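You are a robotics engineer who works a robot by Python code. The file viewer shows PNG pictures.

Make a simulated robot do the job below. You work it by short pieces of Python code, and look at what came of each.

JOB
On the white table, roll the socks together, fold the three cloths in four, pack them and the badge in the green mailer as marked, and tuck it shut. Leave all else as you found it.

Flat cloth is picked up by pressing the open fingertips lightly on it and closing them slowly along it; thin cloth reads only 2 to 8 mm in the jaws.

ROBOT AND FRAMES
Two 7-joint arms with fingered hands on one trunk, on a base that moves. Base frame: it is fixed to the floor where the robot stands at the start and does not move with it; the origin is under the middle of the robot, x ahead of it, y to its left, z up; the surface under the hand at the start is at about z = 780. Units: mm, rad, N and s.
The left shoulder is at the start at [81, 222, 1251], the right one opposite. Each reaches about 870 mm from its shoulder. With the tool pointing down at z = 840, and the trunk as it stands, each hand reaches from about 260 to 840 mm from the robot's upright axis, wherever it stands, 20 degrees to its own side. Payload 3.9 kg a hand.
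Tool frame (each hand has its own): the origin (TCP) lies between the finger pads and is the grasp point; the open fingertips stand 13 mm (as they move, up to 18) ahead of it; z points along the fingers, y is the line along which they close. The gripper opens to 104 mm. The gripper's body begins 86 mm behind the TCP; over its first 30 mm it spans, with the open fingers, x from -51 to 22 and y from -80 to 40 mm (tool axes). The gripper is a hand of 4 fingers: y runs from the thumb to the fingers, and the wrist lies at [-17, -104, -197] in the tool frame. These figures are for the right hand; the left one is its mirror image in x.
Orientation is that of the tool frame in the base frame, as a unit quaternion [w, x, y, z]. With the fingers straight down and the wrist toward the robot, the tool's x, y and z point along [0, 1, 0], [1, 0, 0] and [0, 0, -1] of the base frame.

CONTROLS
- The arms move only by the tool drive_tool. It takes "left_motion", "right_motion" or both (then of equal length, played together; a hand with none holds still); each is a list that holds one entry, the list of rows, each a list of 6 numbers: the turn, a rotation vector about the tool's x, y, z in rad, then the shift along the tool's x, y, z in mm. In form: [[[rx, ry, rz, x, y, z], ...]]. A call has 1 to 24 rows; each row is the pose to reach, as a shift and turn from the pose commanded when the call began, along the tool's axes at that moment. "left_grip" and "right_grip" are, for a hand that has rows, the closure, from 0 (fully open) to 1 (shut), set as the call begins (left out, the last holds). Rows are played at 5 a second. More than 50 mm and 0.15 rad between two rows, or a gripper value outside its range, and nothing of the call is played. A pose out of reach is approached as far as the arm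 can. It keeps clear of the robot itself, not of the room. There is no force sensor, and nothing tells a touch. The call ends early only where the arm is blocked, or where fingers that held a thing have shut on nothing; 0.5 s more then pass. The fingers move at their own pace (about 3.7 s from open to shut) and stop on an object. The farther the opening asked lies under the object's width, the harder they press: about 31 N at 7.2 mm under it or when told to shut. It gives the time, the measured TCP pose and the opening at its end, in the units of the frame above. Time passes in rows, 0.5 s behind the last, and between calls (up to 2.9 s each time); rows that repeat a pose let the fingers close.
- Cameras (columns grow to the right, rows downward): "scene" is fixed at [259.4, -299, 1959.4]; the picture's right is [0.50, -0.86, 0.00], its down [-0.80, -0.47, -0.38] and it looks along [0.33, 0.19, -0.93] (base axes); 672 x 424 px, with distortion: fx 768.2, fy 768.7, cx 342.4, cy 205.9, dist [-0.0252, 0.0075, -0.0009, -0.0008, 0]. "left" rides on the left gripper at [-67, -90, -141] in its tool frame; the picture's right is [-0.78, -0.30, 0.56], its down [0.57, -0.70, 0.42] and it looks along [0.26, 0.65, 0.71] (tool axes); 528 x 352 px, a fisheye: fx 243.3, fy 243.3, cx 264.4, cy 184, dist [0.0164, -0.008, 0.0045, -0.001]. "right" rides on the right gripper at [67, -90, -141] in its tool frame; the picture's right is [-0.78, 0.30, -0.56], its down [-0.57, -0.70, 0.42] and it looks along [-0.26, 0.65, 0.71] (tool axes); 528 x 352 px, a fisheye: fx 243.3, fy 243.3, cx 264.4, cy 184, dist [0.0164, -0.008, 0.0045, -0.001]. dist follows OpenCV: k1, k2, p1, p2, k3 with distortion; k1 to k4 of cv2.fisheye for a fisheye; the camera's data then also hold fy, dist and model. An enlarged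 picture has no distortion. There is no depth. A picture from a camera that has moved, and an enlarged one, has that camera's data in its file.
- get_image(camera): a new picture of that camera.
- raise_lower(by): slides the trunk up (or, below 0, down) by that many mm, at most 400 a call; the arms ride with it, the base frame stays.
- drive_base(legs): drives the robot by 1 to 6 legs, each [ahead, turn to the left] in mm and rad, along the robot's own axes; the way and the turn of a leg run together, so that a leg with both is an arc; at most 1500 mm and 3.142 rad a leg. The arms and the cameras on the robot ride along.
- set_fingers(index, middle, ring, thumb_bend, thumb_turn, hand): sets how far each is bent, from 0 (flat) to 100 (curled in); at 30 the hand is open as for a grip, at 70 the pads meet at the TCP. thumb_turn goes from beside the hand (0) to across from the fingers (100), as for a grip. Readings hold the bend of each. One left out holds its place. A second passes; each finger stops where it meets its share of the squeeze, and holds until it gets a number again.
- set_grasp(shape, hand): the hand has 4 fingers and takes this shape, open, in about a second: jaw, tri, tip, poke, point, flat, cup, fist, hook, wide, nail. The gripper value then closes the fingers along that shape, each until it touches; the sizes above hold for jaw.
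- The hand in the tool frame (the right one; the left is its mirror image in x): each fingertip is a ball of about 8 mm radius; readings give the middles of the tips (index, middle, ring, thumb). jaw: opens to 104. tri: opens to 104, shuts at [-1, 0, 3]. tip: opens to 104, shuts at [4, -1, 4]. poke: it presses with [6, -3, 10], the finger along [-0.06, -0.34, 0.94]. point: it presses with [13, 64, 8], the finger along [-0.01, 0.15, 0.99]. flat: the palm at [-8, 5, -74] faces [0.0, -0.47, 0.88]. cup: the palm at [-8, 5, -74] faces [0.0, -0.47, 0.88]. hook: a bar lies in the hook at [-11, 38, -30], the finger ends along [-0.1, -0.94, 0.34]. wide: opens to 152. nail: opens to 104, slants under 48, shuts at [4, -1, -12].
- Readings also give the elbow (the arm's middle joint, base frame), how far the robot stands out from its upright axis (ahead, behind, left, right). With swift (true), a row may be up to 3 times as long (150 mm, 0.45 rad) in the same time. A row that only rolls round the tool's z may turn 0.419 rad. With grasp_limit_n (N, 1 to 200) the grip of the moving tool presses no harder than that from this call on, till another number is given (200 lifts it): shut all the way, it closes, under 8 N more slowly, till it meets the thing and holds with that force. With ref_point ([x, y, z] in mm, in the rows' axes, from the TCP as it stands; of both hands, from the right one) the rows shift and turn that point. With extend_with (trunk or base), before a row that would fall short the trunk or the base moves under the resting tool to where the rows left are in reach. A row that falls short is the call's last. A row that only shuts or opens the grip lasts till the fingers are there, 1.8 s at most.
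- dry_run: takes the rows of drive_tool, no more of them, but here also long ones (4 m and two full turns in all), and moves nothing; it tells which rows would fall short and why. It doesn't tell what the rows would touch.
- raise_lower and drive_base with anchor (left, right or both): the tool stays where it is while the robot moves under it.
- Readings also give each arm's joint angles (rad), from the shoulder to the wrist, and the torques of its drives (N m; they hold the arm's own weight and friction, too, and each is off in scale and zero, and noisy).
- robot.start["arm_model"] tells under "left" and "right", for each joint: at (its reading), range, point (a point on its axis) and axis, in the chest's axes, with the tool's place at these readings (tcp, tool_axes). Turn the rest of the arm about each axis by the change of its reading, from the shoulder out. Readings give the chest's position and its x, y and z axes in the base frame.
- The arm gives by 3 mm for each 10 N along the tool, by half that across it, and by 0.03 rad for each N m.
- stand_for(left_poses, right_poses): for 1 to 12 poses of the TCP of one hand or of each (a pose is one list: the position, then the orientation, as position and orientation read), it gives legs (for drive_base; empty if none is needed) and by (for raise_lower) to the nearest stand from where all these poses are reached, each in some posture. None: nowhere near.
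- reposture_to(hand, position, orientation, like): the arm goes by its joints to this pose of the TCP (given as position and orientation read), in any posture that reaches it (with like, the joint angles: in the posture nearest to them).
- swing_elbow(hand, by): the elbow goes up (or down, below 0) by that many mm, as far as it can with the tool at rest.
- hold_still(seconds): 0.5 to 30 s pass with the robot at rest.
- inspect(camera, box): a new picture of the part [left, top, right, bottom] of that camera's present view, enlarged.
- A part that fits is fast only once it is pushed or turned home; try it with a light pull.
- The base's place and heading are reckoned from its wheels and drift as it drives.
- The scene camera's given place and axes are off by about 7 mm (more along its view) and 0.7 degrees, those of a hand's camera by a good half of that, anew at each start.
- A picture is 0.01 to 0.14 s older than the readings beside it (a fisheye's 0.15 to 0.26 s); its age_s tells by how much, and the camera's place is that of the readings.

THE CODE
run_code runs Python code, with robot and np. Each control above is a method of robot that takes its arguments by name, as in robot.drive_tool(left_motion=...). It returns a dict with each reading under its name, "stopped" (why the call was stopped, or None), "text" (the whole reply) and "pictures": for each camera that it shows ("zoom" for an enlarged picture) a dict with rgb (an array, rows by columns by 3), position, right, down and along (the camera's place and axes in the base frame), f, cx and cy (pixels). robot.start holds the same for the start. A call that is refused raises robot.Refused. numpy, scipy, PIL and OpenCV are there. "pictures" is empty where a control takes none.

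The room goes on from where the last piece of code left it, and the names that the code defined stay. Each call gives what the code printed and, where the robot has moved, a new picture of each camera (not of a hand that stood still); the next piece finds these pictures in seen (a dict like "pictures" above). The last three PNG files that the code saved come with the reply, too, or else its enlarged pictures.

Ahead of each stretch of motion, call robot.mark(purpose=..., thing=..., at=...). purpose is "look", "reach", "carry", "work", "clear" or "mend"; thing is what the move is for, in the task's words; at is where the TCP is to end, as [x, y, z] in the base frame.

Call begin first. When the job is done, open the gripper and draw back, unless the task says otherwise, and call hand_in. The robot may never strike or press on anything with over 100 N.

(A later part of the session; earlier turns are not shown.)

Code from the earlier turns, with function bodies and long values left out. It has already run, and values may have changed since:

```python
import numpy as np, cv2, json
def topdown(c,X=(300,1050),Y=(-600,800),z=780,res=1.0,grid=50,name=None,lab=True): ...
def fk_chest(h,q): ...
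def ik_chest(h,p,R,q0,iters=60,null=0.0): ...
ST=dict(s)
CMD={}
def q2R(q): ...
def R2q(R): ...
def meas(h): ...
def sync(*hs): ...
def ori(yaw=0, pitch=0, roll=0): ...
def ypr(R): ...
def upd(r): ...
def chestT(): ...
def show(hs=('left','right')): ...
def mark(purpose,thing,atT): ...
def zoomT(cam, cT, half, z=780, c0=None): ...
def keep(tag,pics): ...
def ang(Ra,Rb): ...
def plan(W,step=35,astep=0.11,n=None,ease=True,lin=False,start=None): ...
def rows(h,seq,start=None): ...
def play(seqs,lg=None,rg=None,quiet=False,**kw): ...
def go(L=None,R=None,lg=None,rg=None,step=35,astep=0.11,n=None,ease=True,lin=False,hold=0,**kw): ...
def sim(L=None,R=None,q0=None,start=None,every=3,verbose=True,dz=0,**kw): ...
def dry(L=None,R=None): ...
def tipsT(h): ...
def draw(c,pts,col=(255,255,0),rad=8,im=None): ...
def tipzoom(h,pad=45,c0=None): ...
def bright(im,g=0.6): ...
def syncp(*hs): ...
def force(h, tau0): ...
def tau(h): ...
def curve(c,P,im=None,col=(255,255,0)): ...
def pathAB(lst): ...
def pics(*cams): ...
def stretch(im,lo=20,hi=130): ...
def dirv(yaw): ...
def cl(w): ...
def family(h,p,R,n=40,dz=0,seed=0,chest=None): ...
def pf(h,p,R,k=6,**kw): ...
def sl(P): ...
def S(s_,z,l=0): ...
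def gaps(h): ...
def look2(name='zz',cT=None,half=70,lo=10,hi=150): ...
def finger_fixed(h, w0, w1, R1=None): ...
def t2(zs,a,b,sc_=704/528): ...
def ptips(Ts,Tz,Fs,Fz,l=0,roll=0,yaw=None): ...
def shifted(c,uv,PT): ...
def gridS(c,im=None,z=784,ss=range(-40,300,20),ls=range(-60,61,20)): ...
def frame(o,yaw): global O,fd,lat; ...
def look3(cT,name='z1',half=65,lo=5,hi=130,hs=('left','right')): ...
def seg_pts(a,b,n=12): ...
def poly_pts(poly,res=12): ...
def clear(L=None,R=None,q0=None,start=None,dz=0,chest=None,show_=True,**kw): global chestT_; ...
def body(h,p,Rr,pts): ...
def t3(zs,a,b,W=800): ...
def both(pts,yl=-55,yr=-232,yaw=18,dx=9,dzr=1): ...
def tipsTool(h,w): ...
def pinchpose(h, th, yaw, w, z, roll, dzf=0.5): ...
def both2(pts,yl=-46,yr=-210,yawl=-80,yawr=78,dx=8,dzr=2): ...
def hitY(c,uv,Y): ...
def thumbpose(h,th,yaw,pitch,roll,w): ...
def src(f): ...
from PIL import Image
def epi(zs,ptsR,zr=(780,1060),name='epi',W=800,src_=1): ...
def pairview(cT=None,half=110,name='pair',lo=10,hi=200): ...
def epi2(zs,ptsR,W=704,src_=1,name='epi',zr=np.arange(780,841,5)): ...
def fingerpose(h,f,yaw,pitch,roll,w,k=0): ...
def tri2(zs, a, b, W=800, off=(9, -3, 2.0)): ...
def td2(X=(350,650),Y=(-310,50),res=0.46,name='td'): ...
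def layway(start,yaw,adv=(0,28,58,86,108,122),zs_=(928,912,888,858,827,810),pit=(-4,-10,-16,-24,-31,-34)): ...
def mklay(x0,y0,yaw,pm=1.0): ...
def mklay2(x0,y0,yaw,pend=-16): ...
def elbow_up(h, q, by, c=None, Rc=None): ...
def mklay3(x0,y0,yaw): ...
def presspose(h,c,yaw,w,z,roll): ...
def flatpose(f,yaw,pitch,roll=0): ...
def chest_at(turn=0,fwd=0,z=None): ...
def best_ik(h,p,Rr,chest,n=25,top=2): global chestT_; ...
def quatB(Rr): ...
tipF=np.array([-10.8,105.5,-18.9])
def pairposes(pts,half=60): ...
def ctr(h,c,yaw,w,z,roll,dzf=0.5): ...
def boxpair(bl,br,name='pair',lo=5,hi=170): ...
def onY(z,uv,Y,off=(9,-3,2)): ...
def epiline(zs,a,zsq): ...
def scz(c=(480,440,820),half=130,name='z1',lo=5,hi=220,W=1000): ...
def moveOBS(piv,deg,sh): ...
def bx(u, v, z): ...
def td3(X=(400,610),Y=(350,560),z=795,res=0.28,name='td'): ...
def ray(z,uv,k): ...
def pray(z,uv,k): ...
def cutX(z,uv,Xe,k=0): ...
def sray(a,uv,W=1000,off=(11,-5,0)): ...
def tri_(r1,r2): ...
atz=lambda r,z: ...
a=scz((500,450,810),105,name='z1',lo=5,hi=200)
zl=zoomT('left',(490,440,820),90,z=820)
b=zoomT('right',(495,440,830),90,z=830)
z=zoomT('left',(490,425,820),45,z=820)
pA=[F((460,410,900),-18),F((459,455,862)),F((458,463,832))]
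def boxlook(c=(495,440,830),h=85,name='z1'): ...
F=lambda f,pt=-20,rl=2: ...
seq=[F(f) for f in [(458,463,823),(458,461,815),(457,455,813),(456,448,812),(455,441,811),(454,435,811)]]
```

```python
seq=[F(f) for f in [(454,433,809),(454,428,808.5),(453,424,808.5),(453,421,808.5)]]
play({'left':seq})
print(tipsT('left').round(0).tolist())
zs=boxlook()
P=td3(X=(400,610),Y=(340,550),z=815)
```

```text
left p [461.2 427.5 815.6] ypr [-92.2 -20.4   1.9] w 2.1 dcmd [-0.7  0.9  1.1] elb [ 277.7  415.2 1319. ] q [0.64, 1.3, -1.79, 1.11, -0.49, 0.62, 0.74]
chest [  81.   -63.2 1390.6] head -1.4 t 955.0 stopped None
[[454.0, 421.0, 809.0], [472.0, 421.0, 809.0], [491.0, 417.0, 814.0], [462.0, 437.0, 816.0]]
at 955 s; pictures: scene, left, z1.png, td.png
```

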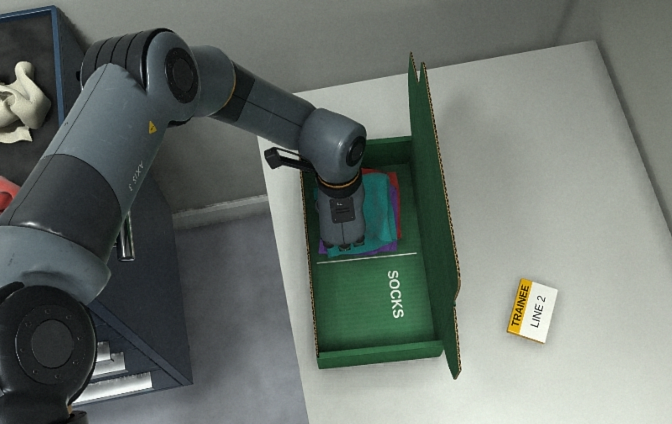

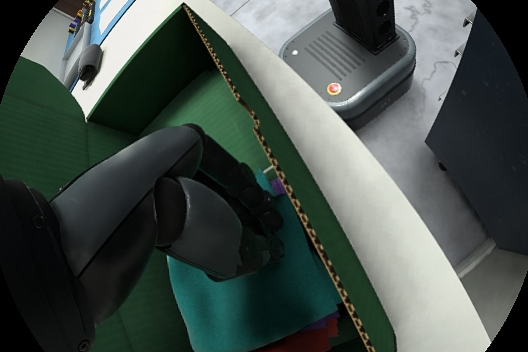

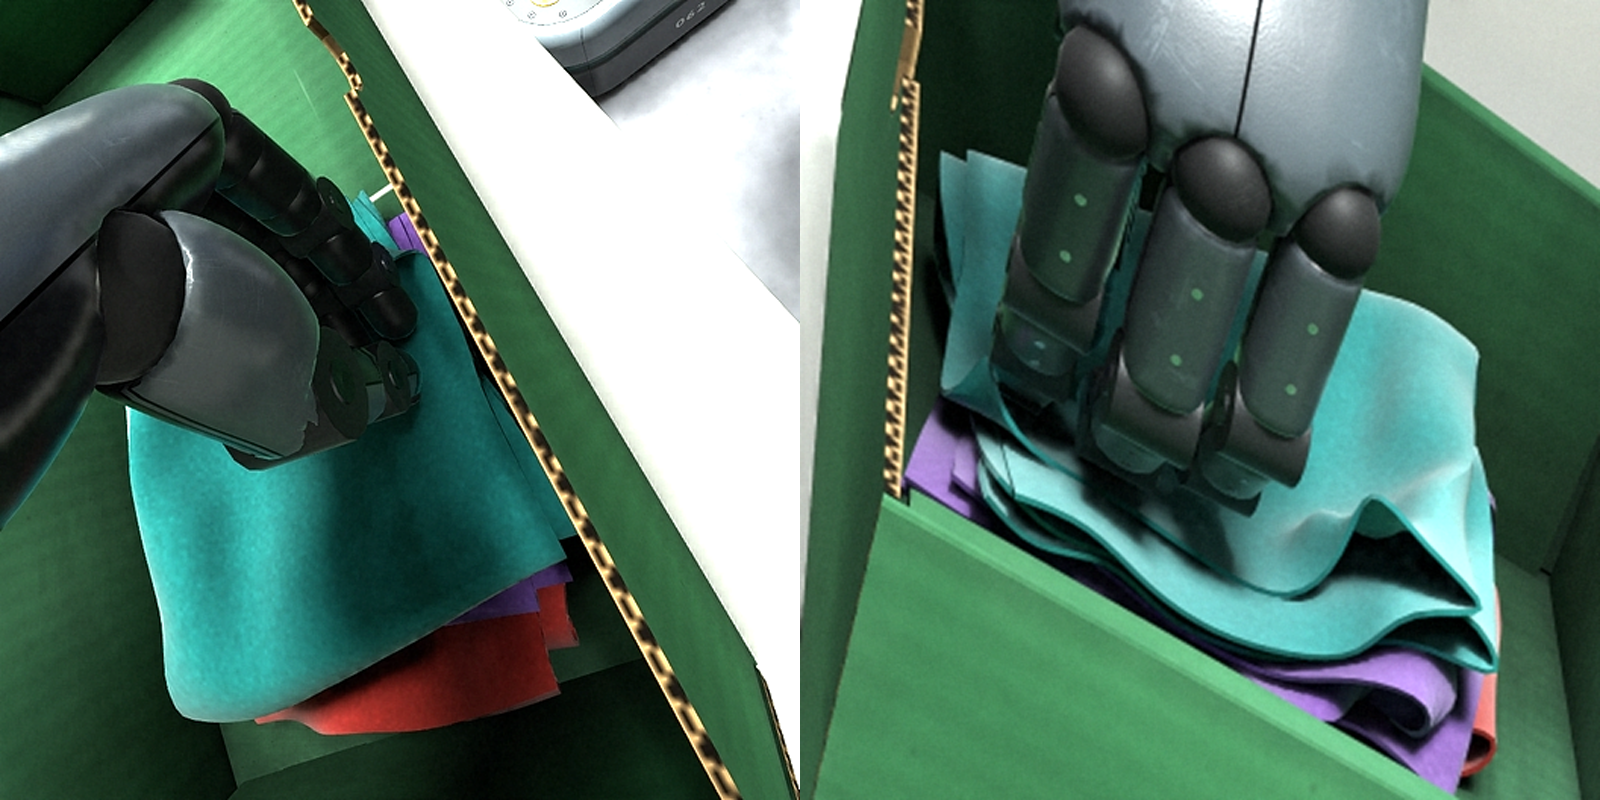

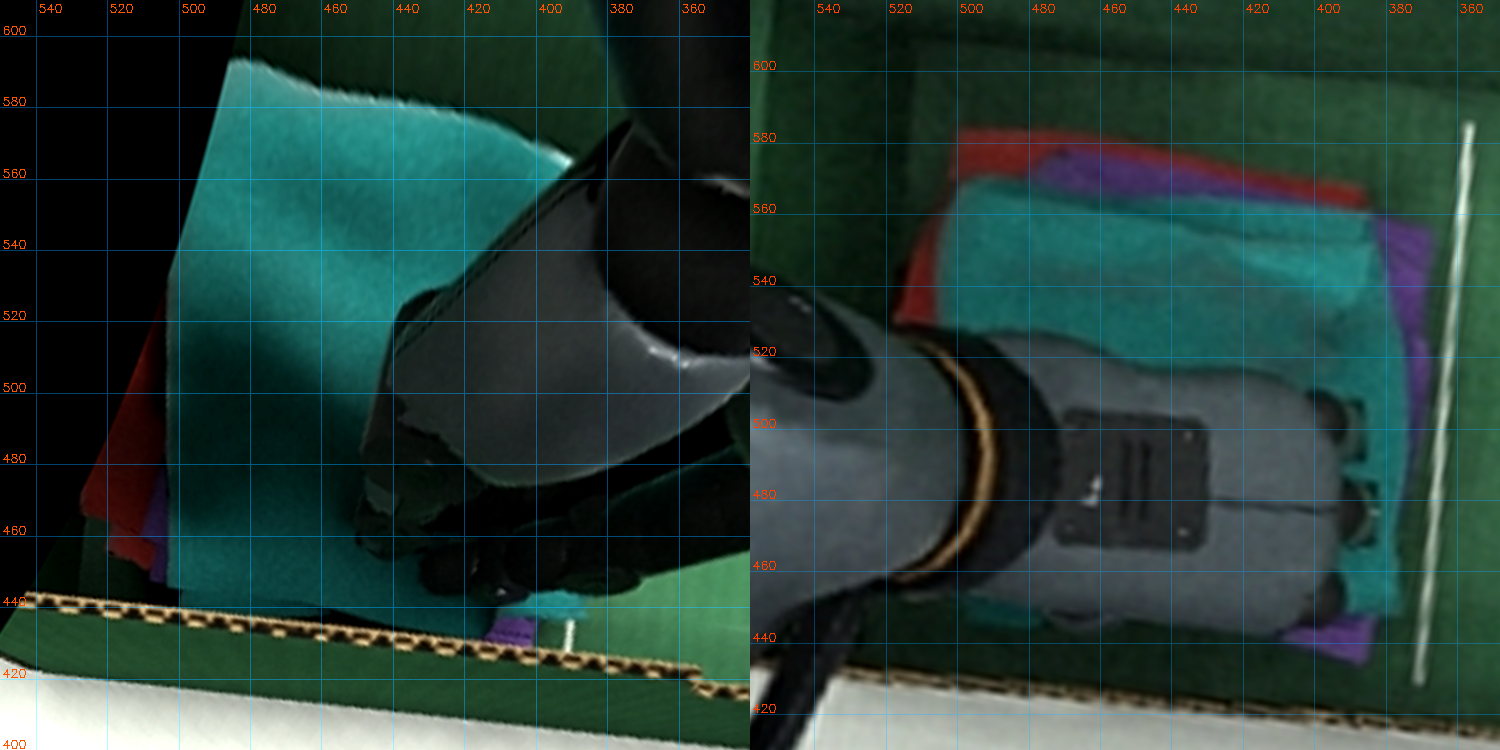

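```python
print(tipF)
for tz in (1280,1255):
  for yw_,pt in [(42,12),(52,12),(60,8)]:
    p,Rr=flatpose((736,213,802),yw_,pt)
    print(tz,yw_,pt,p.round(0),best_ik('right',p,Rr,chest_at(z=tz),n=14,top=2))
```

```text
[-10.8 105.5 -18.9]
1280 42 12 [655. 155. 762.] [(0.23, [0.95, -0.18, -1.73, 0.51, 0.08, -0.22, 1.42], {'lid': 17, 'walls': 40, 'cab': 423}, [360.0, -182.0, 1102.0]), (0.21, [0.89, -0.19, -1.58, 0.52, 0.09, -0.25, 1.23], {'lid': 17, 'walls': 40, 'cab': 423}, [352.0, -181.0, 1094.0])]
1280 52 12 [666. 141. 762.] [(0.21, [1.0, -0.2, -1.93, 0.35, 0.15, 0.07, 1.46], {'lid': 34, 'walls': 74, 'cab': 459}, [363.0, -177.0, 1109.0]), (0.16, [0.81, -0.24, -1.07, 0.53, 0.65, -0.29, 0.02], {'lid': 34, 'walls': 74, 'cab': 459}, [344.0, -172.0, 1092.0])]
1280 60 8 [676. 130. 769.] []
1255 42 12 [655. 155. 762.] [(0.34, [1.04, -0.06, -1.79, 0.74, 0.14, -0.32, 1.47], {'lid': 17, 'walls': 40, 'cab': 423}, [386.0, -208.0, 1095.0]), (0.29, [1.28, -0.12, -2.28, 0.69, -0.05, -0.21, 2.27], {'lid': 17, 'walls': 40, 'cab': 423}, [406.0, -186.0, 1140.0])]
1255 52 12 [666. 141. 762.] [(0.36, [0.94, -0.04, -1.51, 0.76, 0.55, -0.25, 0.65], {'lid': 34, 'walls': 74, 'cab': 459}, [377.0, -216.0, 1081.0]), (0.34, [0.91, -0.06, -1.41, 0.76, 0.56, -0.29, 0.53], {'lid': 34, 'walls': 74, 'cab': 459}, [371.0, -214.0, 1074.0])]
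1255 60 8 [676. 130. 769.] [(0.34, [1.02, -0.07, -1.39, 0.72, 1.16, -0.38, -0.08], {'lid': 45, 'walls': 97, 'cab': 488}, [389.0, -205.0, 1100.0]), (0.17, [1.39, -0.15, -2.39, 0.74, 1.46, 0.11, 0.73], {'lid': 45, 'walls': 97, 'cab': 488}, [412.0, -171.0, 1166.0])]
at 955 s; pictures: none, as the robot has not moved
```

```python
DZ=136
pL=[((460,425,870),ori(-90,-15,2)),((445,390,960),ori(-84,-4,2)),((420,330,1055),ori(-75,4,0))]
Rp=flatpose((730,204,832+DZ),55,10)
pR=[((470,-230,985),ori(52,5,0)),((570,-50,945),ori(54,8,0)),Rp]
res=clear(L=pL,R=pR); t=dry(L=pL,R=pR)
for dz in (-45,-90,-136):
    st={'left':(pL[-1][0]+np.array([0,0,dz+1.]),pL[-1][1]),'right':(Rp[0]+[0,0,dz+1],Rp[1])}
    clear(L=[(np.array(pL[-1][0])+[0,0,dz],pL[-1][1])],R=[(Rp[0]+[0,0,dz],Rp[1])],q0=res,start=st,dz=dz)
```

```text
left n 17 ikerr 0.2 margin 0.54 (2, 16) {'lid': (50, 'wrist', 1), 'walls': (30, 'fing', 3), 'cab': (218, 'cam', 0)} q [0.69, 2.03, -1.66, 1.93, -0.23, 0.8, 0.87] elb [ 163.7  430.7 1491. ]
right n 17 ikerr 0.0 margin 0.09 (4, 0) {'lid': (38, 'cam', 16), 'walls': (113, 'fing', 16), 'cab': (485, 'cam', 16)} q [0.7, -0.09, -0.92, 0.97, 0.53, -0.62, -0.02] elb [ 341.4 -220.6 1179.2]
arms (211, 'fing', 'cam', 16)
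every row is in reach
left fingertips at the last pose, as now bent (base frame): [[514.0, -100.0, 1053.0], [530.0, -109.0, 1053.0], [545.0, -120.0, 1057.0], [531.0, -88.0, 1053.0]]
right fingertips at the last pose, as now bent (base frame): [[557.0, -400.0, 931.0], [559.0, -420.0, 931.0], [560.0, -440.0, 934.0], [513.0, -414.0, 924.0]]
left n 1 ikerr 0.1 margin 0.54 (2, 0) {'lid': (86, 'fing', 0), 'walls': (130, 'thumb', 0), 'cab': (254, 'cam', 0)} q [0.69, 2.03, -1.66, 1.93, -0.23, 0.8, 0.87] elb [ 163.7  430.7 1446. ]
right n 1 ikerr 0.0 margin 0.31 (2, 0) {'lid': (20, 'cam', 0), 'walls': (94, 'fing', 0), 'cab': (476, 'cam', 0)} q [0.7, -0.09, -0.92, 0.97, 0.53, -0.62, -0.02] elb [ 341.4 -220.6 1134.2]
arms (211, 'fing', 'cam', 0)
left n 1 ikerr 0.1 margin 0.54 (2, 0) {'lid': (90, 'fing', 0), 'walls': (85, 'thumb', 0), 'cab': (220, 'cam', 0)} q [0.69, 2.03, -1.66, 1.93, -0.23, 0.8, 0.87] elb [ 163.7  430.7 1401. ]
right n 1 ikerr 0.0 margin 0.31 (2, 0) {'lid': (22, 'cam', 0), 'walls': (92, 'fing', 0), 'cab': (470, 'cam', 0)} q [0.7, -0.09, -0.92, 0.97, 0.53, -0.62, -0.02] elb [ 341.4 -220.6 1089.2]
arms (211, 'fing', 'cam', 0)
left n 1 ikerr 0.1 margin 0.54 (2, 0) {'lid': (94, 'fing', 0), 'walls': (41, 'thumb', 0), 'cab': (191, 'cam', 0)} q [0.69, 2.03, -1.66, 1.93, -0.23, 0.8, 0.87] elb [ 163.7  430.7 1355. ]
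right n 1 ikerr 0.0 margin 0.31 (2, 0) {'lid': (34, 'cam', 0), 'walls': (87, 'palm', 0), 'cab': (469, 'cam', 0)} q [0.7, -0.09, -0.92, 0.97, 0.53, -0.62, -0.02] elb [ 341.4 -220.6 1043.2]
arms (211, 'fing', 'cam', 0)
at 955 s; pictures: scene
```

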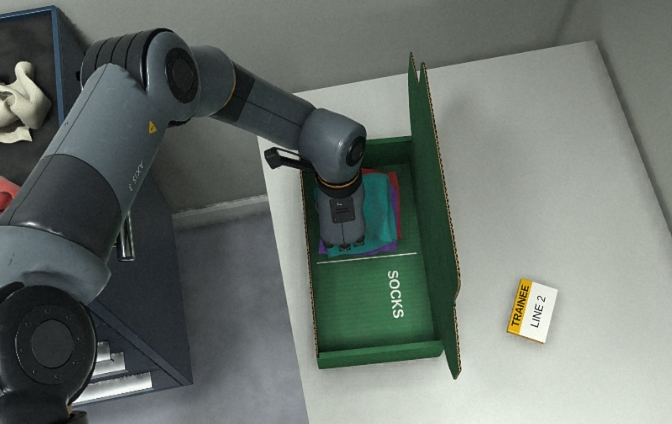

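```python
Rp=flatpose((712,165,835+DZ),58,10,3)
pR=[((470,-230,985),ori(53,5,0)),((570,-65,945),ori(56,8,2)),Rp]
res=clear(L=pL,R=pR)
st={'right':(Rp[0]+[0,0,-67],Rp[1])}
clear(R=[(Rp[0]+[0,0,-68],Rp[1])],q0=res,start=st,dz=-68)
st={'right':(Rp[0]+[0,0,-DZ],Rp[1])}
clear(R=[flatpose((736,213,820),58,10,2),flatpose((736,213,800),58,10,2)],q0=res,start=st,dz=-DZ)
mark('reach','badge',tuple(flatpose((736,213,802),58,10,2)[0]))
upd(robot.set_grasp(shape='flat',hand='right'))
go(L=pL,R=pR,lg=cl(80),step=32)
print(ST['right_fingertips'])
```

```text
left n 15 ikerr 0.2 margin 0.54 (2, 14) {'lid': (50, 'wrist', 1), 'walls': (30, 'fing', 3), 'cab': (218, 'cam', 0)} q [0.69, 2.03, -1.66, 1.93, -0.23, 0.8, 0.87] elb [ 163.8  430.7 1491.1]
right n 15 ikerr 0.0 margin 0.09 (4, 0) {'lid': (70, 'palm', 14), 'walls': (127, 'fing', 14), 'cab': (516, 'cam', 14)} q [0.64, 0.08, -0.92, 1.19, 0.71, -0.69, -0.14] elb [ 337.6 -271.5 1166.8]
arms (257, 'fing', 'cam', 14)
right n 1 ikerr 0.0 margin 0.48 (2, 0) {'lid': (73, 'palm', 0), 'walls': (105, 'fing', 0), 'cab': (503, 'cam', 0)} q [0.64, 0.08, -0.92, 1.19, 0.71, -0.69, -0.14] elb [ 337.6 -271.5 1098.8]
arms (257, 'fing', 'cam', 0)
right n 4 ikerr 0.1 margin 0.23 (2, 3) {'lid': (41, 'cam', 2), 'walls': (94, 'palm', 2), 'cab': (484, 'cam', 2)} q [0.85, -0.17, -0.95, 0.66, 0.9, -0.49, -0.31] elb [ 359.6 -188.9 1072.8]
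arms (222, 'fing', 'cam', 2)
left p [ 419.8  329.3 1056.2] ypr [-75.1   3.6   0. ] w 79.2 dcmd [-0.2 -0.7  1.2] elb [ 162.5  430.3 1492. ] q [0.7, 2.03, -1.67, 1.93, -0.24, 0.79, 0.89]
right p [647.3  86.7 934.2] ypr [57.8 10.   2.9] w 0.0 dcmd [-1.4  0.9 -0.4] elb [ 342.8 -276.5 1171.1] q [0.66, 0.1, -0.97, 1.2, 0.72, -0.66, -0.09]
chest [  81.   -63.  1391.3] head -1.4 t 959.9 stopped None
[[17.3, 96.6, -23.9], [-11.0, 106.4, -20.6], [-38.7, 97.0, -22.8], [40.7, 55.7, -47.2]]
at 960 s; pictures: scene, right, left
```

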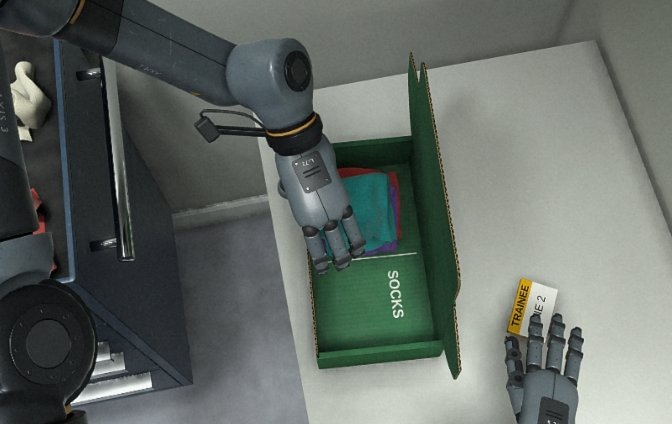

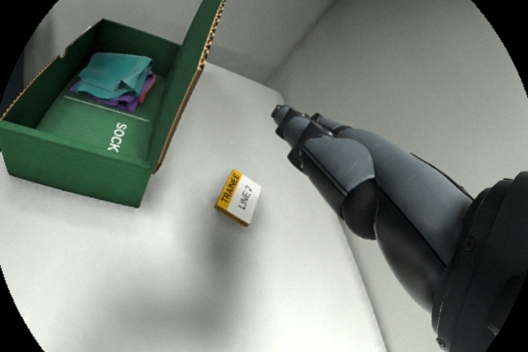

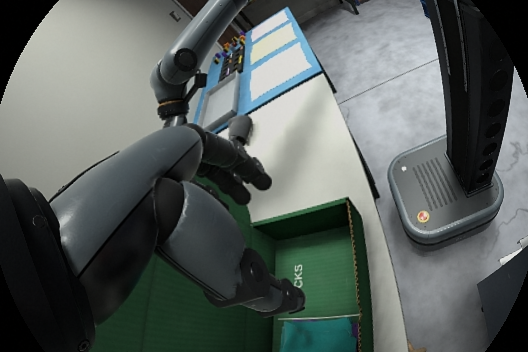

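```python
P=pics('right')
b=zoomT('right',(743,226,790),70,z=790,c0=P['right'])
topdown(b,X=(660,840),Y=(140,320),z=793,res=0.25,grid=20,name='td')
z=zoomT('right',(505,450,820),90,z=820,c0=P['right']); Image.fromarray(stretch(z['rgb'],0,150)).resize((900,900),Image.LANCZOS).save('z1.png')
Image.fromarray(stretch(b['rgb'],5,220)).resize((800,800),Image.LANCZOS).save('z2.png')
```

```text
at 960 s; pictures: td.png, z1.png, z2.png
```

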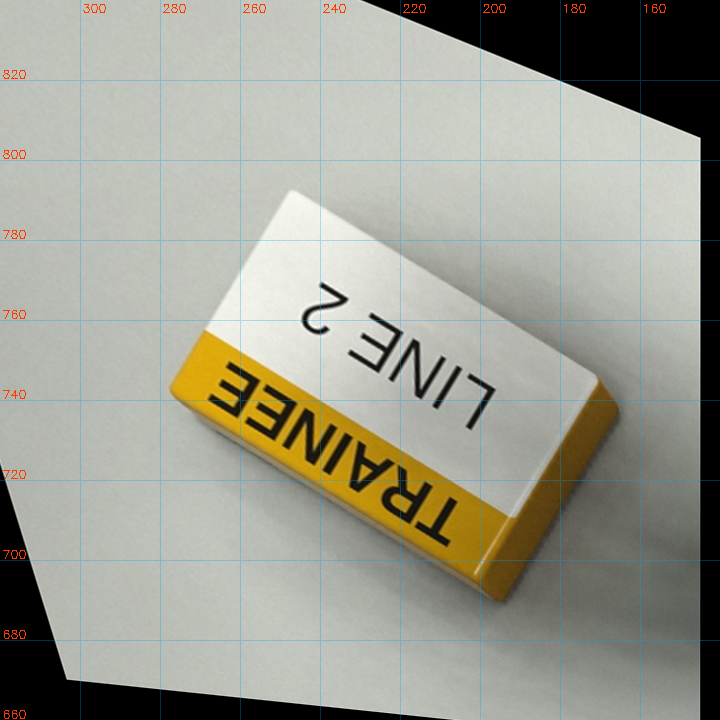

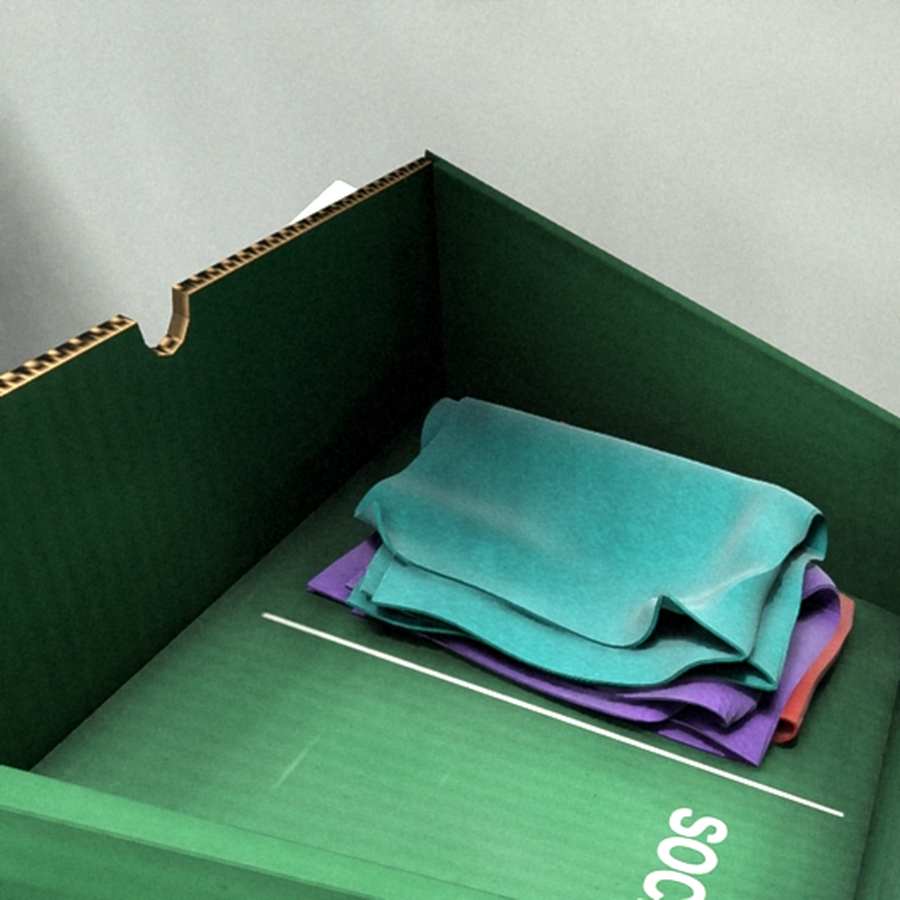

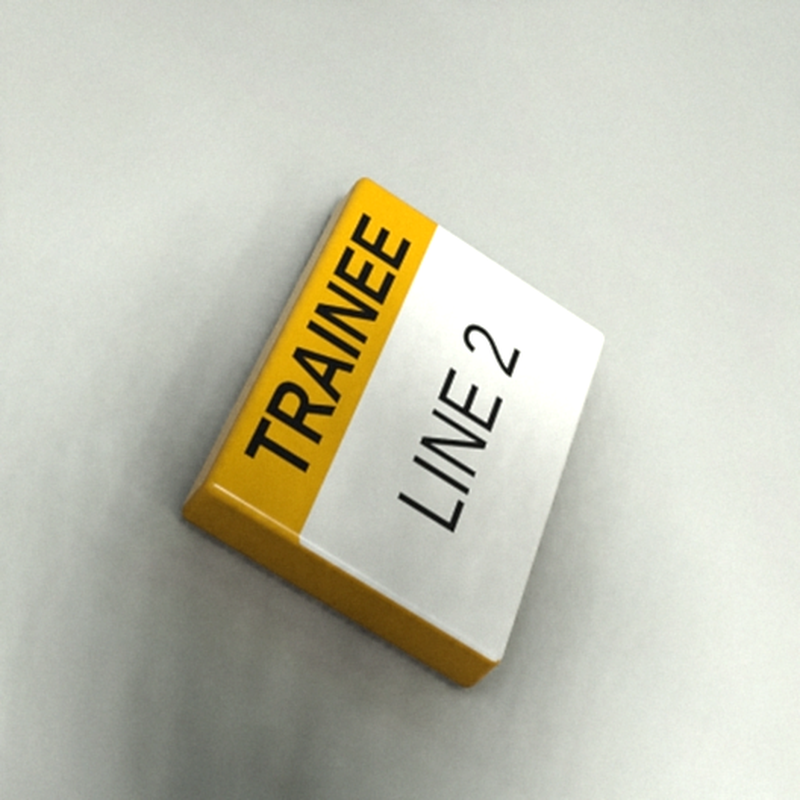

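```python
upd(robot.raise_lower(by=-DZ)); sync(); show()
tipF=np.array([-11.0,106.4,-20.6])
pR=[flatpose((735,208,824),58,10,1),flatpose((741,219,812),58,10,0),flatpose((741,219,803),58,10,0)]
res=clear(R=pR); t=dry(R=pR)
if 'every row' in t:
    go(R=pR,step=16)
    print(tipsT('right').round(1))
    P=pics('right'); b=zoomT('right',(735,210,800),70,z=800,c0=P['right']); Image.fromarray(stretch(b['rgb'],5,220)).resize((800,800),Image.LANCZOS).save('z2.png')
    a=scz((735,215,800),90,name='z1')
```

```text
left p [420.  329.4 920.6] ypr [-75.1   3.6   0. ] w 79.2 dcmd [0. 0. 0.] elb [ 161.9  430.8 1355.9] q [0.76, 2.03, -1.72, 1.93, -0.26, 0.8, 0.89]
right p [648.   85.8 799.1] ypr [57.8  9.9  3. ] w 0.0 dcmd [0. 0. 0.] elb [ 343.6 -277.  1035.9] q [0.66, 0.1, -0.97, 1.2, 0.72, -0.66, -0.09]
chest [  80.9  -63.5 1255.7] head -1.4 t 962.1 stopped None
right n 4 ikerr 0.1 margin 0.2 (2, 3) {'lid': (37, 'cam', 2), 'walls': (86, 'cam', 3), 'cab': (481, 'cam', 2)} q [0.89, -0.2, -1.01, 0.59, 0.91, -0.44, -0.27] elb [ 362.  -178.6 1082.5]
arms (217, 'fing', 'cam', 2)
every row is in reach
right fingertips at the last pose, as now bent (base frame): [[639.0, -383.0, 804.0], [655.0, -409.0, 801.0], [650.0, -438.0, 803.0], [593.0, -367.0, 819.0]]
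right p [677.7 139.4 763.6] ypr [58.  10.2  0.1] w 0.0 dcmd [-0.4  0.4 -0.6] elb [ 372.9 -188.3 1087.9] q [0.94, -0.15, -1.21, 0.63, 1.03, -0.38, -0.16]
chest [  81.2  -63.2 1255.5] head -1.4 t 964.0 stopped None
[[711.2 225.6 804.2]
 [740.7 219.3 802.7]
 [759.  196.4 803.1]
 [667.9 200.4 819.9]]
at 964 s; pictures: scene, right, left, z2.png, z1.png
```

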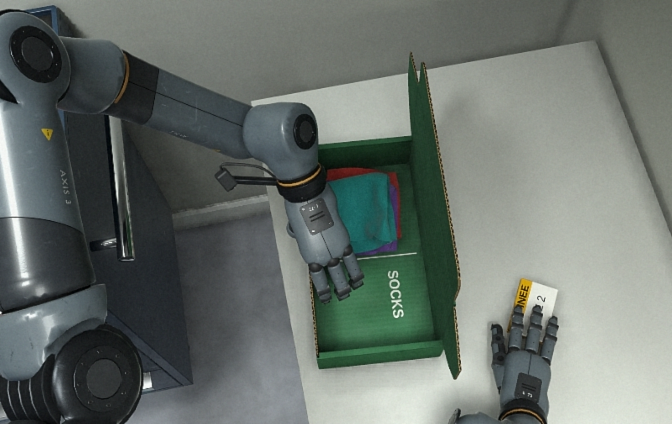

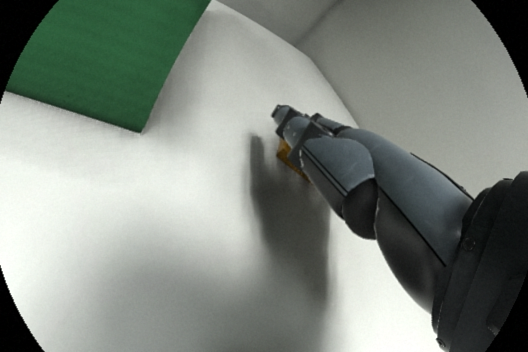

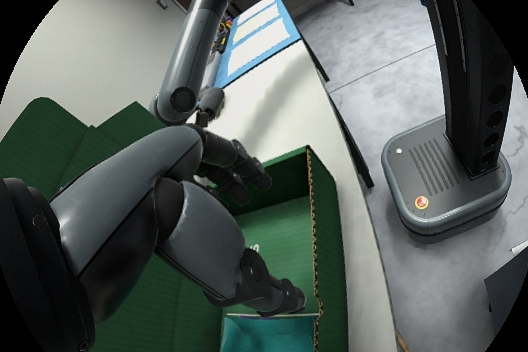

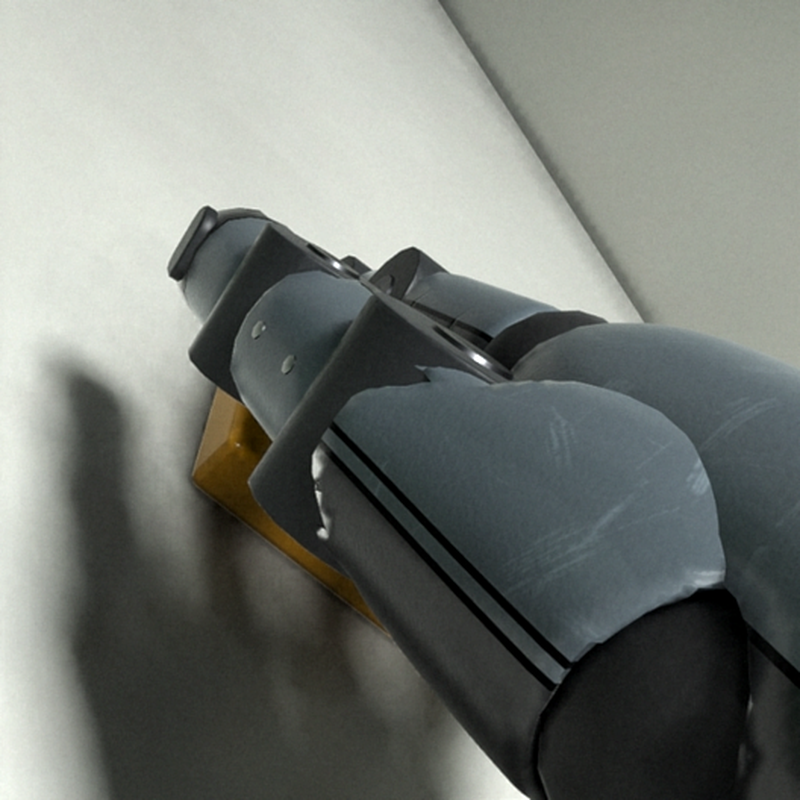

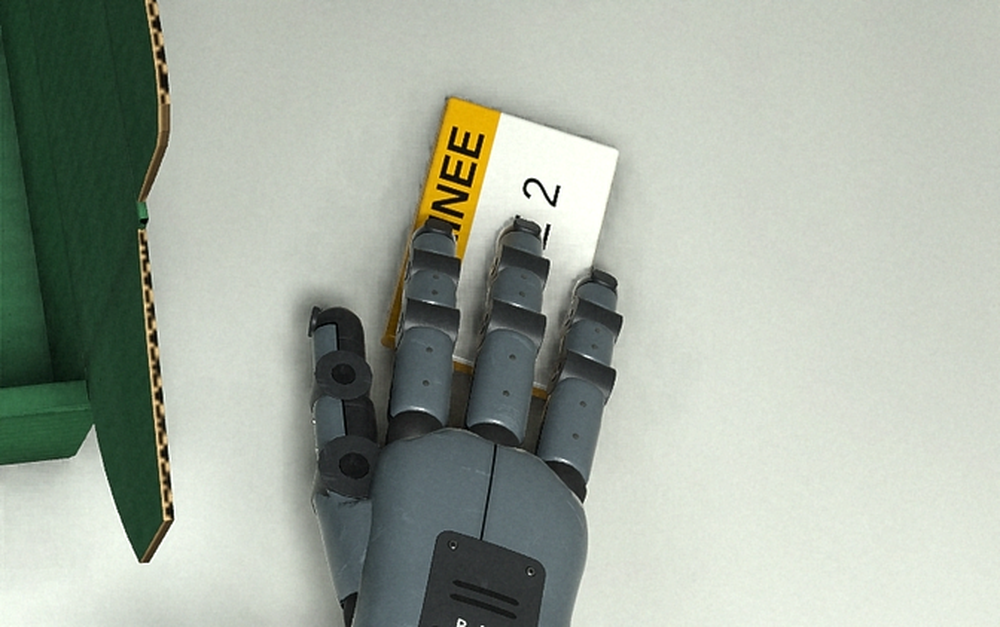

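```python
mark('carry','badge',tuple(flatpose((548,-12,798),55,8)[0]))
pR=[flatpose((741,219,797),58,10,0),flatpose((728,196,797),58,10,0)]
go(R=pR,n=5)
print(tipsT('right').round(1))
a=scz((725,205,800),90,name='z1')
```

```text
right p [664.6 117.9 759. ] ypr [58.1 10.7 -0. ] w 0.0 dcmd [-0.5  1.9  0.8] elb [ 379.5 -236.4 1076. ] q [0.9, 0.02, -1.36, 0.86, 0.87, -0.34, 0.13]
chest [  80.9  -63.4 1255.2] head -1.4 t 965.4 stopped None
[[696.5 203.2 801.3]
 [727.1 198.5 799.9]
 [745.6 174.8 800.8]
 [654.3 178.5 815.7]]
at 965 s; pictures: scene, right, z1.png
```

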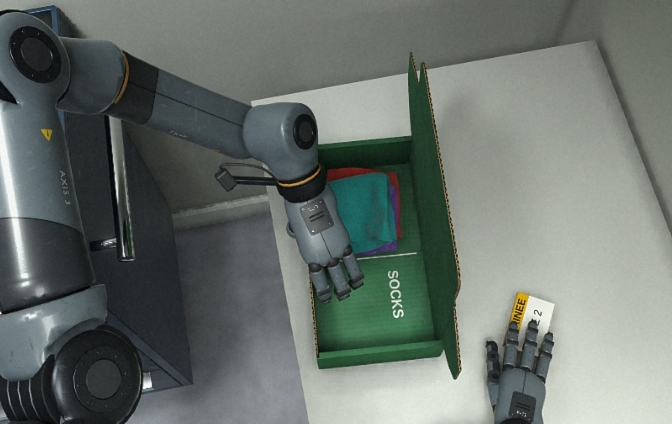

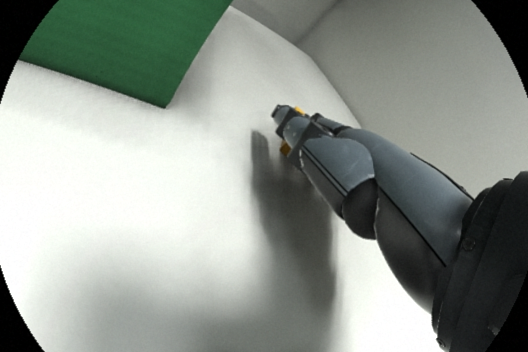

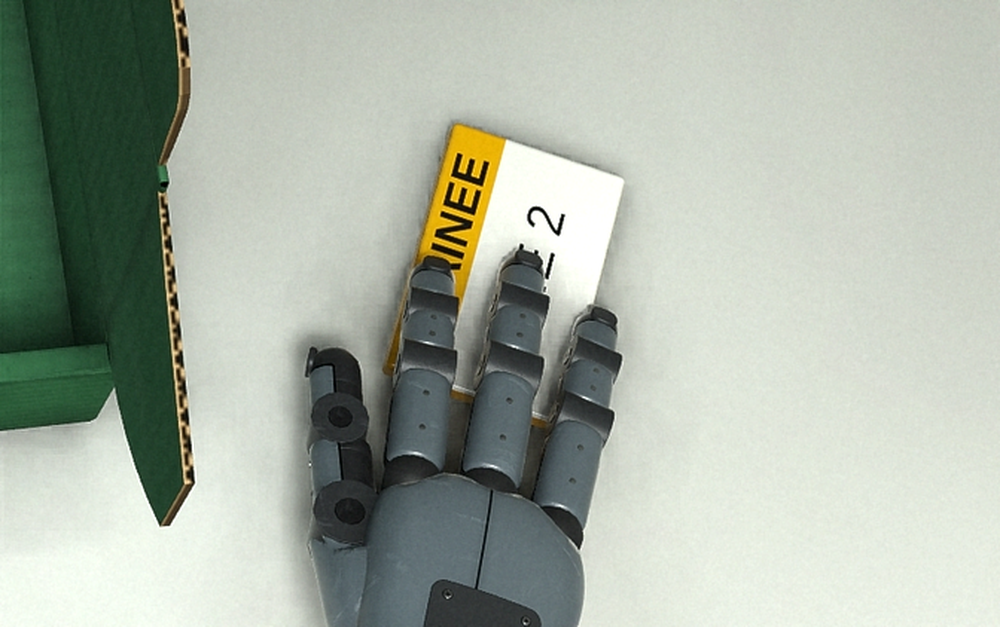

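```python
pR=[flatpose((690,125,797),58,10,0),flatpose((625,50,797.5),57,9,0),flatpose((548,-12,798),56,8,0)]
res=clear(R=pR); t=dry(R=pR)
if 'every row' in t:
    go(R=pR,step=24)
    print(tipsT('right').round(1))
    zs=pairview((548,-10,800),half=80,lo=5,hi=200)
    P=pics('right'); b=zoomT('right',(676,-205,810),100,z=810,c0=P['right']); Image.fromarray(stretch(b['rgb'],5,200)).resize((800,800),Image.LANCZOS).save('z2.png')
```

```text
right n 10 ikerr 0.1 margin 0.5 (2, 0) {'lid': (80, 'cam', 0), 'walls': (108, 'palm', 0), 'cab': (490, 'cam', 0)} q [0.27, 0.82, -1.21, 1.95, 0.26, -0.52, 0.39] elb [ 228.6 -478.2 1050.5]
arms (250, 'fing', 'cam', 0)
every row is in reach
right fingertips at the last pose, as now bent (base frame): [[339.0, -392.0, 800.0], [355.0, -418.0, 797.0], [348.0, -448.0, 799.0], [294.0, -374.0, 816.0]]
right p [483.3 -90.5 763.8] ypr [56.4  8.8 -0.2] w 0.0 dcmd [1.7 0.3 1. ] elb [ 224.1 -477.2 1048. ] q [0.26, 0.81, -1.18, 1.95, 0.28, -0.51, 0.35]
chest [  80.8  -63.4 1255.2] head -1.4 t 968.4 stopped None
[[518.4  -5.  803.1]
 [547.2 -12.3 799.1]
 [566.6 -34.9 802.8]
 [475.7 -28.  818.9]]
at 968 s; pictures: scene, right, pair.png, z2.png
```

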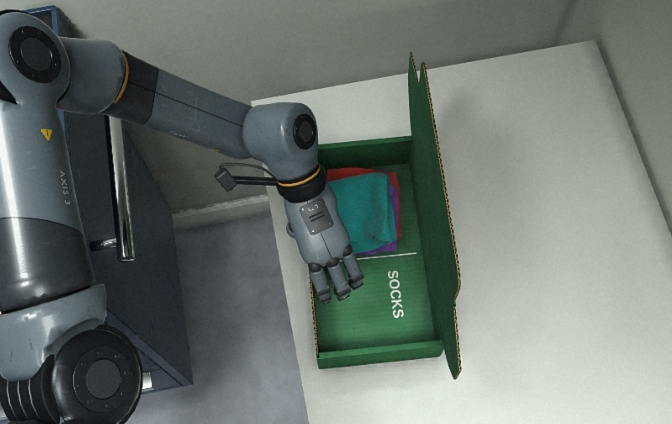

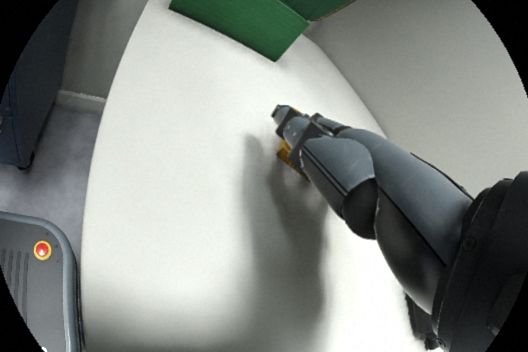

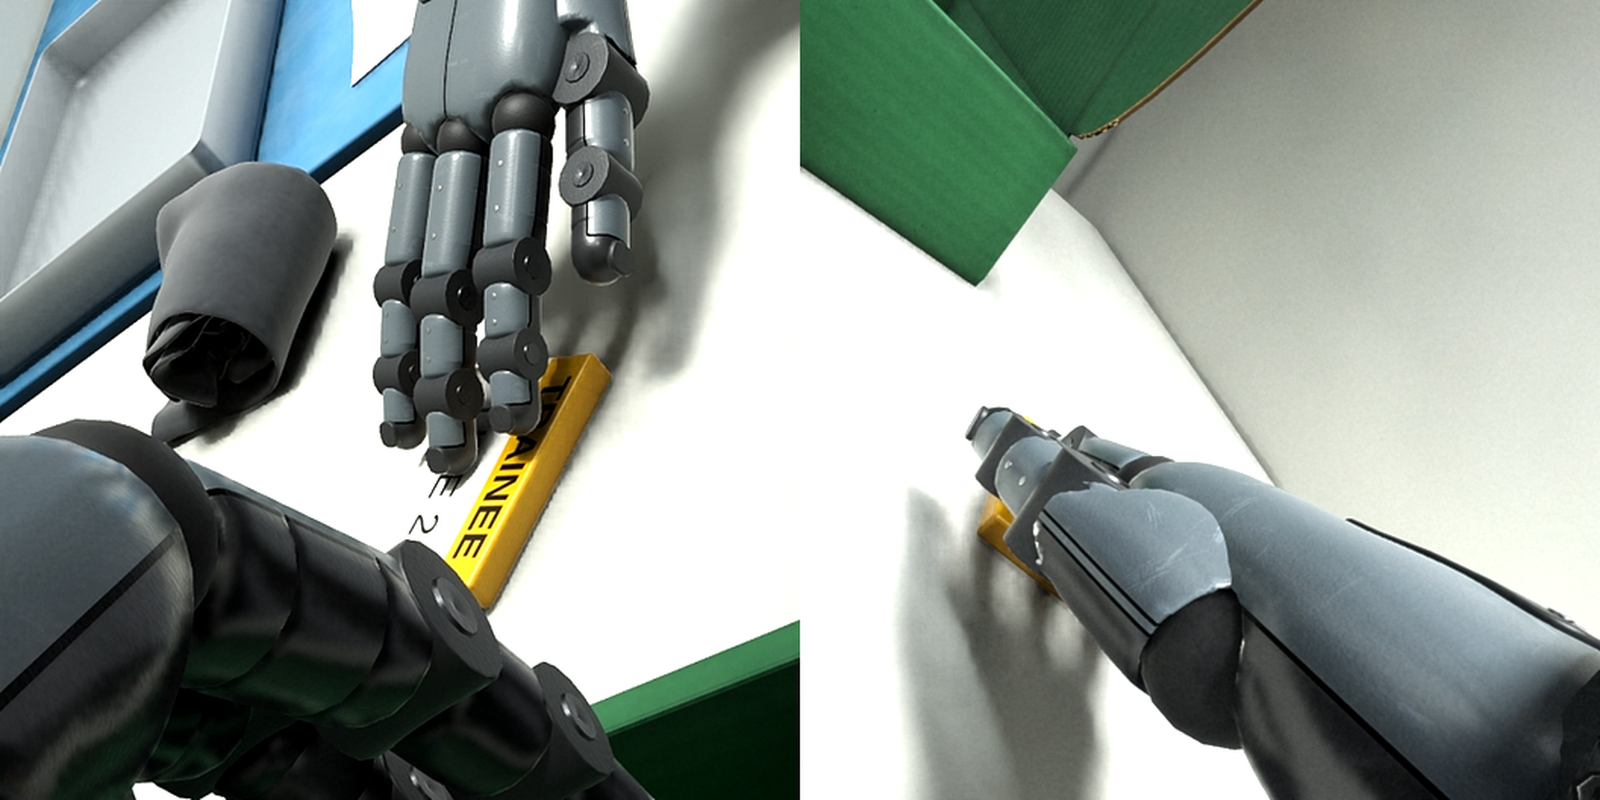

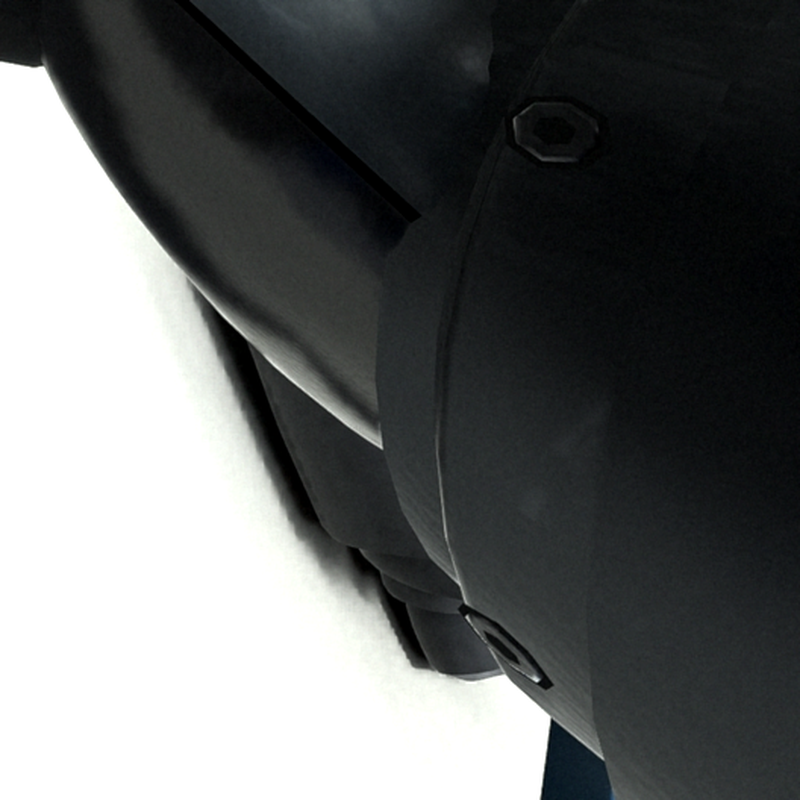

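```python
pR0=[(CMD['right'][0]+[0,-8,40],ori(54,6,0)),((530,-150,870),ori(38,2,0))]
pR=[((590,-190,895),ori(18,0,0)),((650,-205,895),ori(4,0,0))]
pL=[((440,230,922),ori(-73,6,0)),((478,125,908),ori(-62,8,0)),((522,30,885),ori(-44,4,0)),((536,-2,862),ori(-34,0,0))]
res=clear(R=pR0)
res2=clear(L=pL,R=pR,q0=res,start={'left':CMD['left'],'right':(np.array(pR0[-1][0],float),pR0[-1][1])}); t=dry(L=pL,R=pR0+pR)
```

```text
right n 5 ikerr 0.0 margin 0.3 (4, 3) {'lid': (213, 'fing', 1), 'walls': (247, 'fing', 0), 'cab': (531, 'cam', 1)} q [0.31, 0.95, -0.98, 2.21, 0.39, -0.91, 0.6] elb [ 236.9 -506.  1084.2]
arms (363, 'fing', 'fing', 1)
left n 12 ikerr 0.3 margin 0.2 (3, 10) {'lid': (16, 'palm', 7), 'walls': (36, 'thumb', 4), 'cab': (194, 'cam', 0)} q [1.61, 0.97, -2.37, 2.12, -0.07, -0.59, 2.05] elb [ 420.4  304.9 1311.8]
right n 12 ikerr 0.3 margin 0.3 (4, 0) {'lid': (239, 'cam', 11), 'walls': (310, 'fing', 0), 'cab': (571, 'cam', 0)} q [0.46, 0.76, -0.84, 1.93, 0.32, -1.21, 0.97] elb [ 288.2 -462.6 1067.8]
arms (114, 'palm', 'cam', 11)
every row is in reach
left fingertips at the last pose, as now bent (base frame): [[349.0, -451.0, 859.0], [371.0, -448.0, 859.0], [394.0, -445.0, 862.0], [348.0, -355.0, 860.0]]
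right fingertips at the last pose, as now bent (base frame): [[358.0, -678.0, 918.0], [345.0, -705.0, 912.0], [320.0, -719.0, 917.0], [346.0, -633.0, 941.0]]
at 968 s; pictures: scene
```

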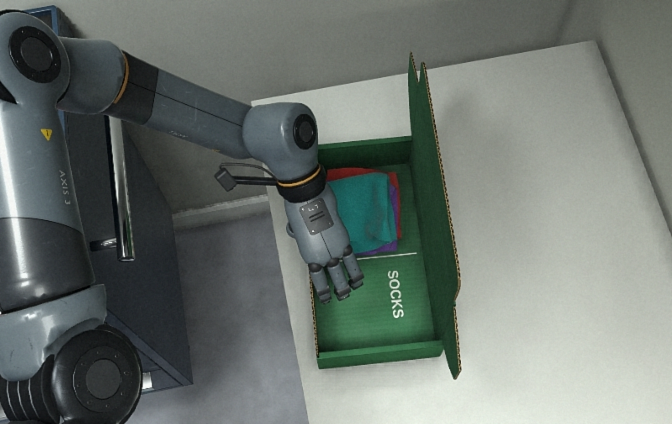

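```python
pL=[((436,230,922),ori(-74,5,0)),((462,112,905),ori(-65,5,0)),((500,20,880),ori(-48,2,0)),((536,-2,860),ori(-34,0,0))]
res2=clear(L=pL,R=pR,q0=res,start={'left':CMD['left'],'right':(np.array(pR0[-1][0],float),pR0[-1][1])}); t=dry(L=pL,R=pR0+pR)
if 'every row' in t:
    mark('clear','badge',pR0[-1][0])
    go(R=pR0,step=30,quiet=True)
    upd(robot.set_grasp(shape='jaw',hand='right'))
    mark('reach','badge',(545,-5,795))
    go(L=pL,R=pR,step=32)
    P=pics('left','right')
    topdown(P['left'],X=(460,640),Y=(-100,80),z=792,res=0.25,grid=20,name='td')
    b=zoomT('right',(676,-205,810),100,z=810,c0=P['right']); Image.fromarray(stretch(b['rgb'],5,160)).resize((800,800),Image.LANCZOS).save('z2.png')
    topdown(P['right'],X=(570,790),Y=(-310,-90),z=812,res=0.28,grid=20,name='z1')
```

```text
left n 13 ikerr 0.3 margin 0.03 (3, 8) {'lid': (38, 'palm', 7), 'walls': (37, 'thumb', 4), 'cab': (194, 'cam', 0)} q [1.75, 0.85, -2.53, 2.08, -0.21, -0.56, 2.33] elb [ 434.6  267.6 1340.5]
right n 13 ikerr 0.2 margin 0.3 (4, 0) {'lid': (239, 'cam', 12), 'walls': (310, 'fing', 0), 'cab': (571, 'cam', 0)} q [0.46, 0.76, -0.84, 1.93, 0.32, -1.21, 0.97] elb [ 288.3 -462.7 1067.9]
arms (115, 'palm', 'cam', 12)
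every row is in reach
left fingertips at the last pose, as now bent (base frame): [[349.0, -451.0, 857.0], [371.0, -448.0, 857.0], [394.0, -445.0, 860.0], [348.0, -355.0, 858.0]]
right fingertips at the last pose, as now bent (base frame): [[358.0, -678.0, 918.0], [345.0, -705.0, 912.0], [320.0, -719.0, 917.0], [346.0, -633.0, 941.0]]
left p [536.3  -1.9 860.1] ypr [-34.   -0.1  -0.2] w 79.2 dcmd [0.3 0.1 0.1] elb [ 431.5  278.  1333.1] q [1.72, 0.89, -2.49, 2.09, -0.17, -0.56, 2.26]
right p [ 651.6 -204.6  893.9] ypr [ 4.4 -0.2  0.1] w 96.6 dcmd [ 1.6  0.4 -1.1] elb [ 291.5 -464.6 1069.9] q [0.48, 0.77, -0.85, 1.92, 0.34, -1.2, 0.97]
chest [  81.3  -63.5 1254.5] head -1.4 t 974.6 stopped None
at 976 s; pictures: scene, right, left, td.png, z2.png, z1.png
```

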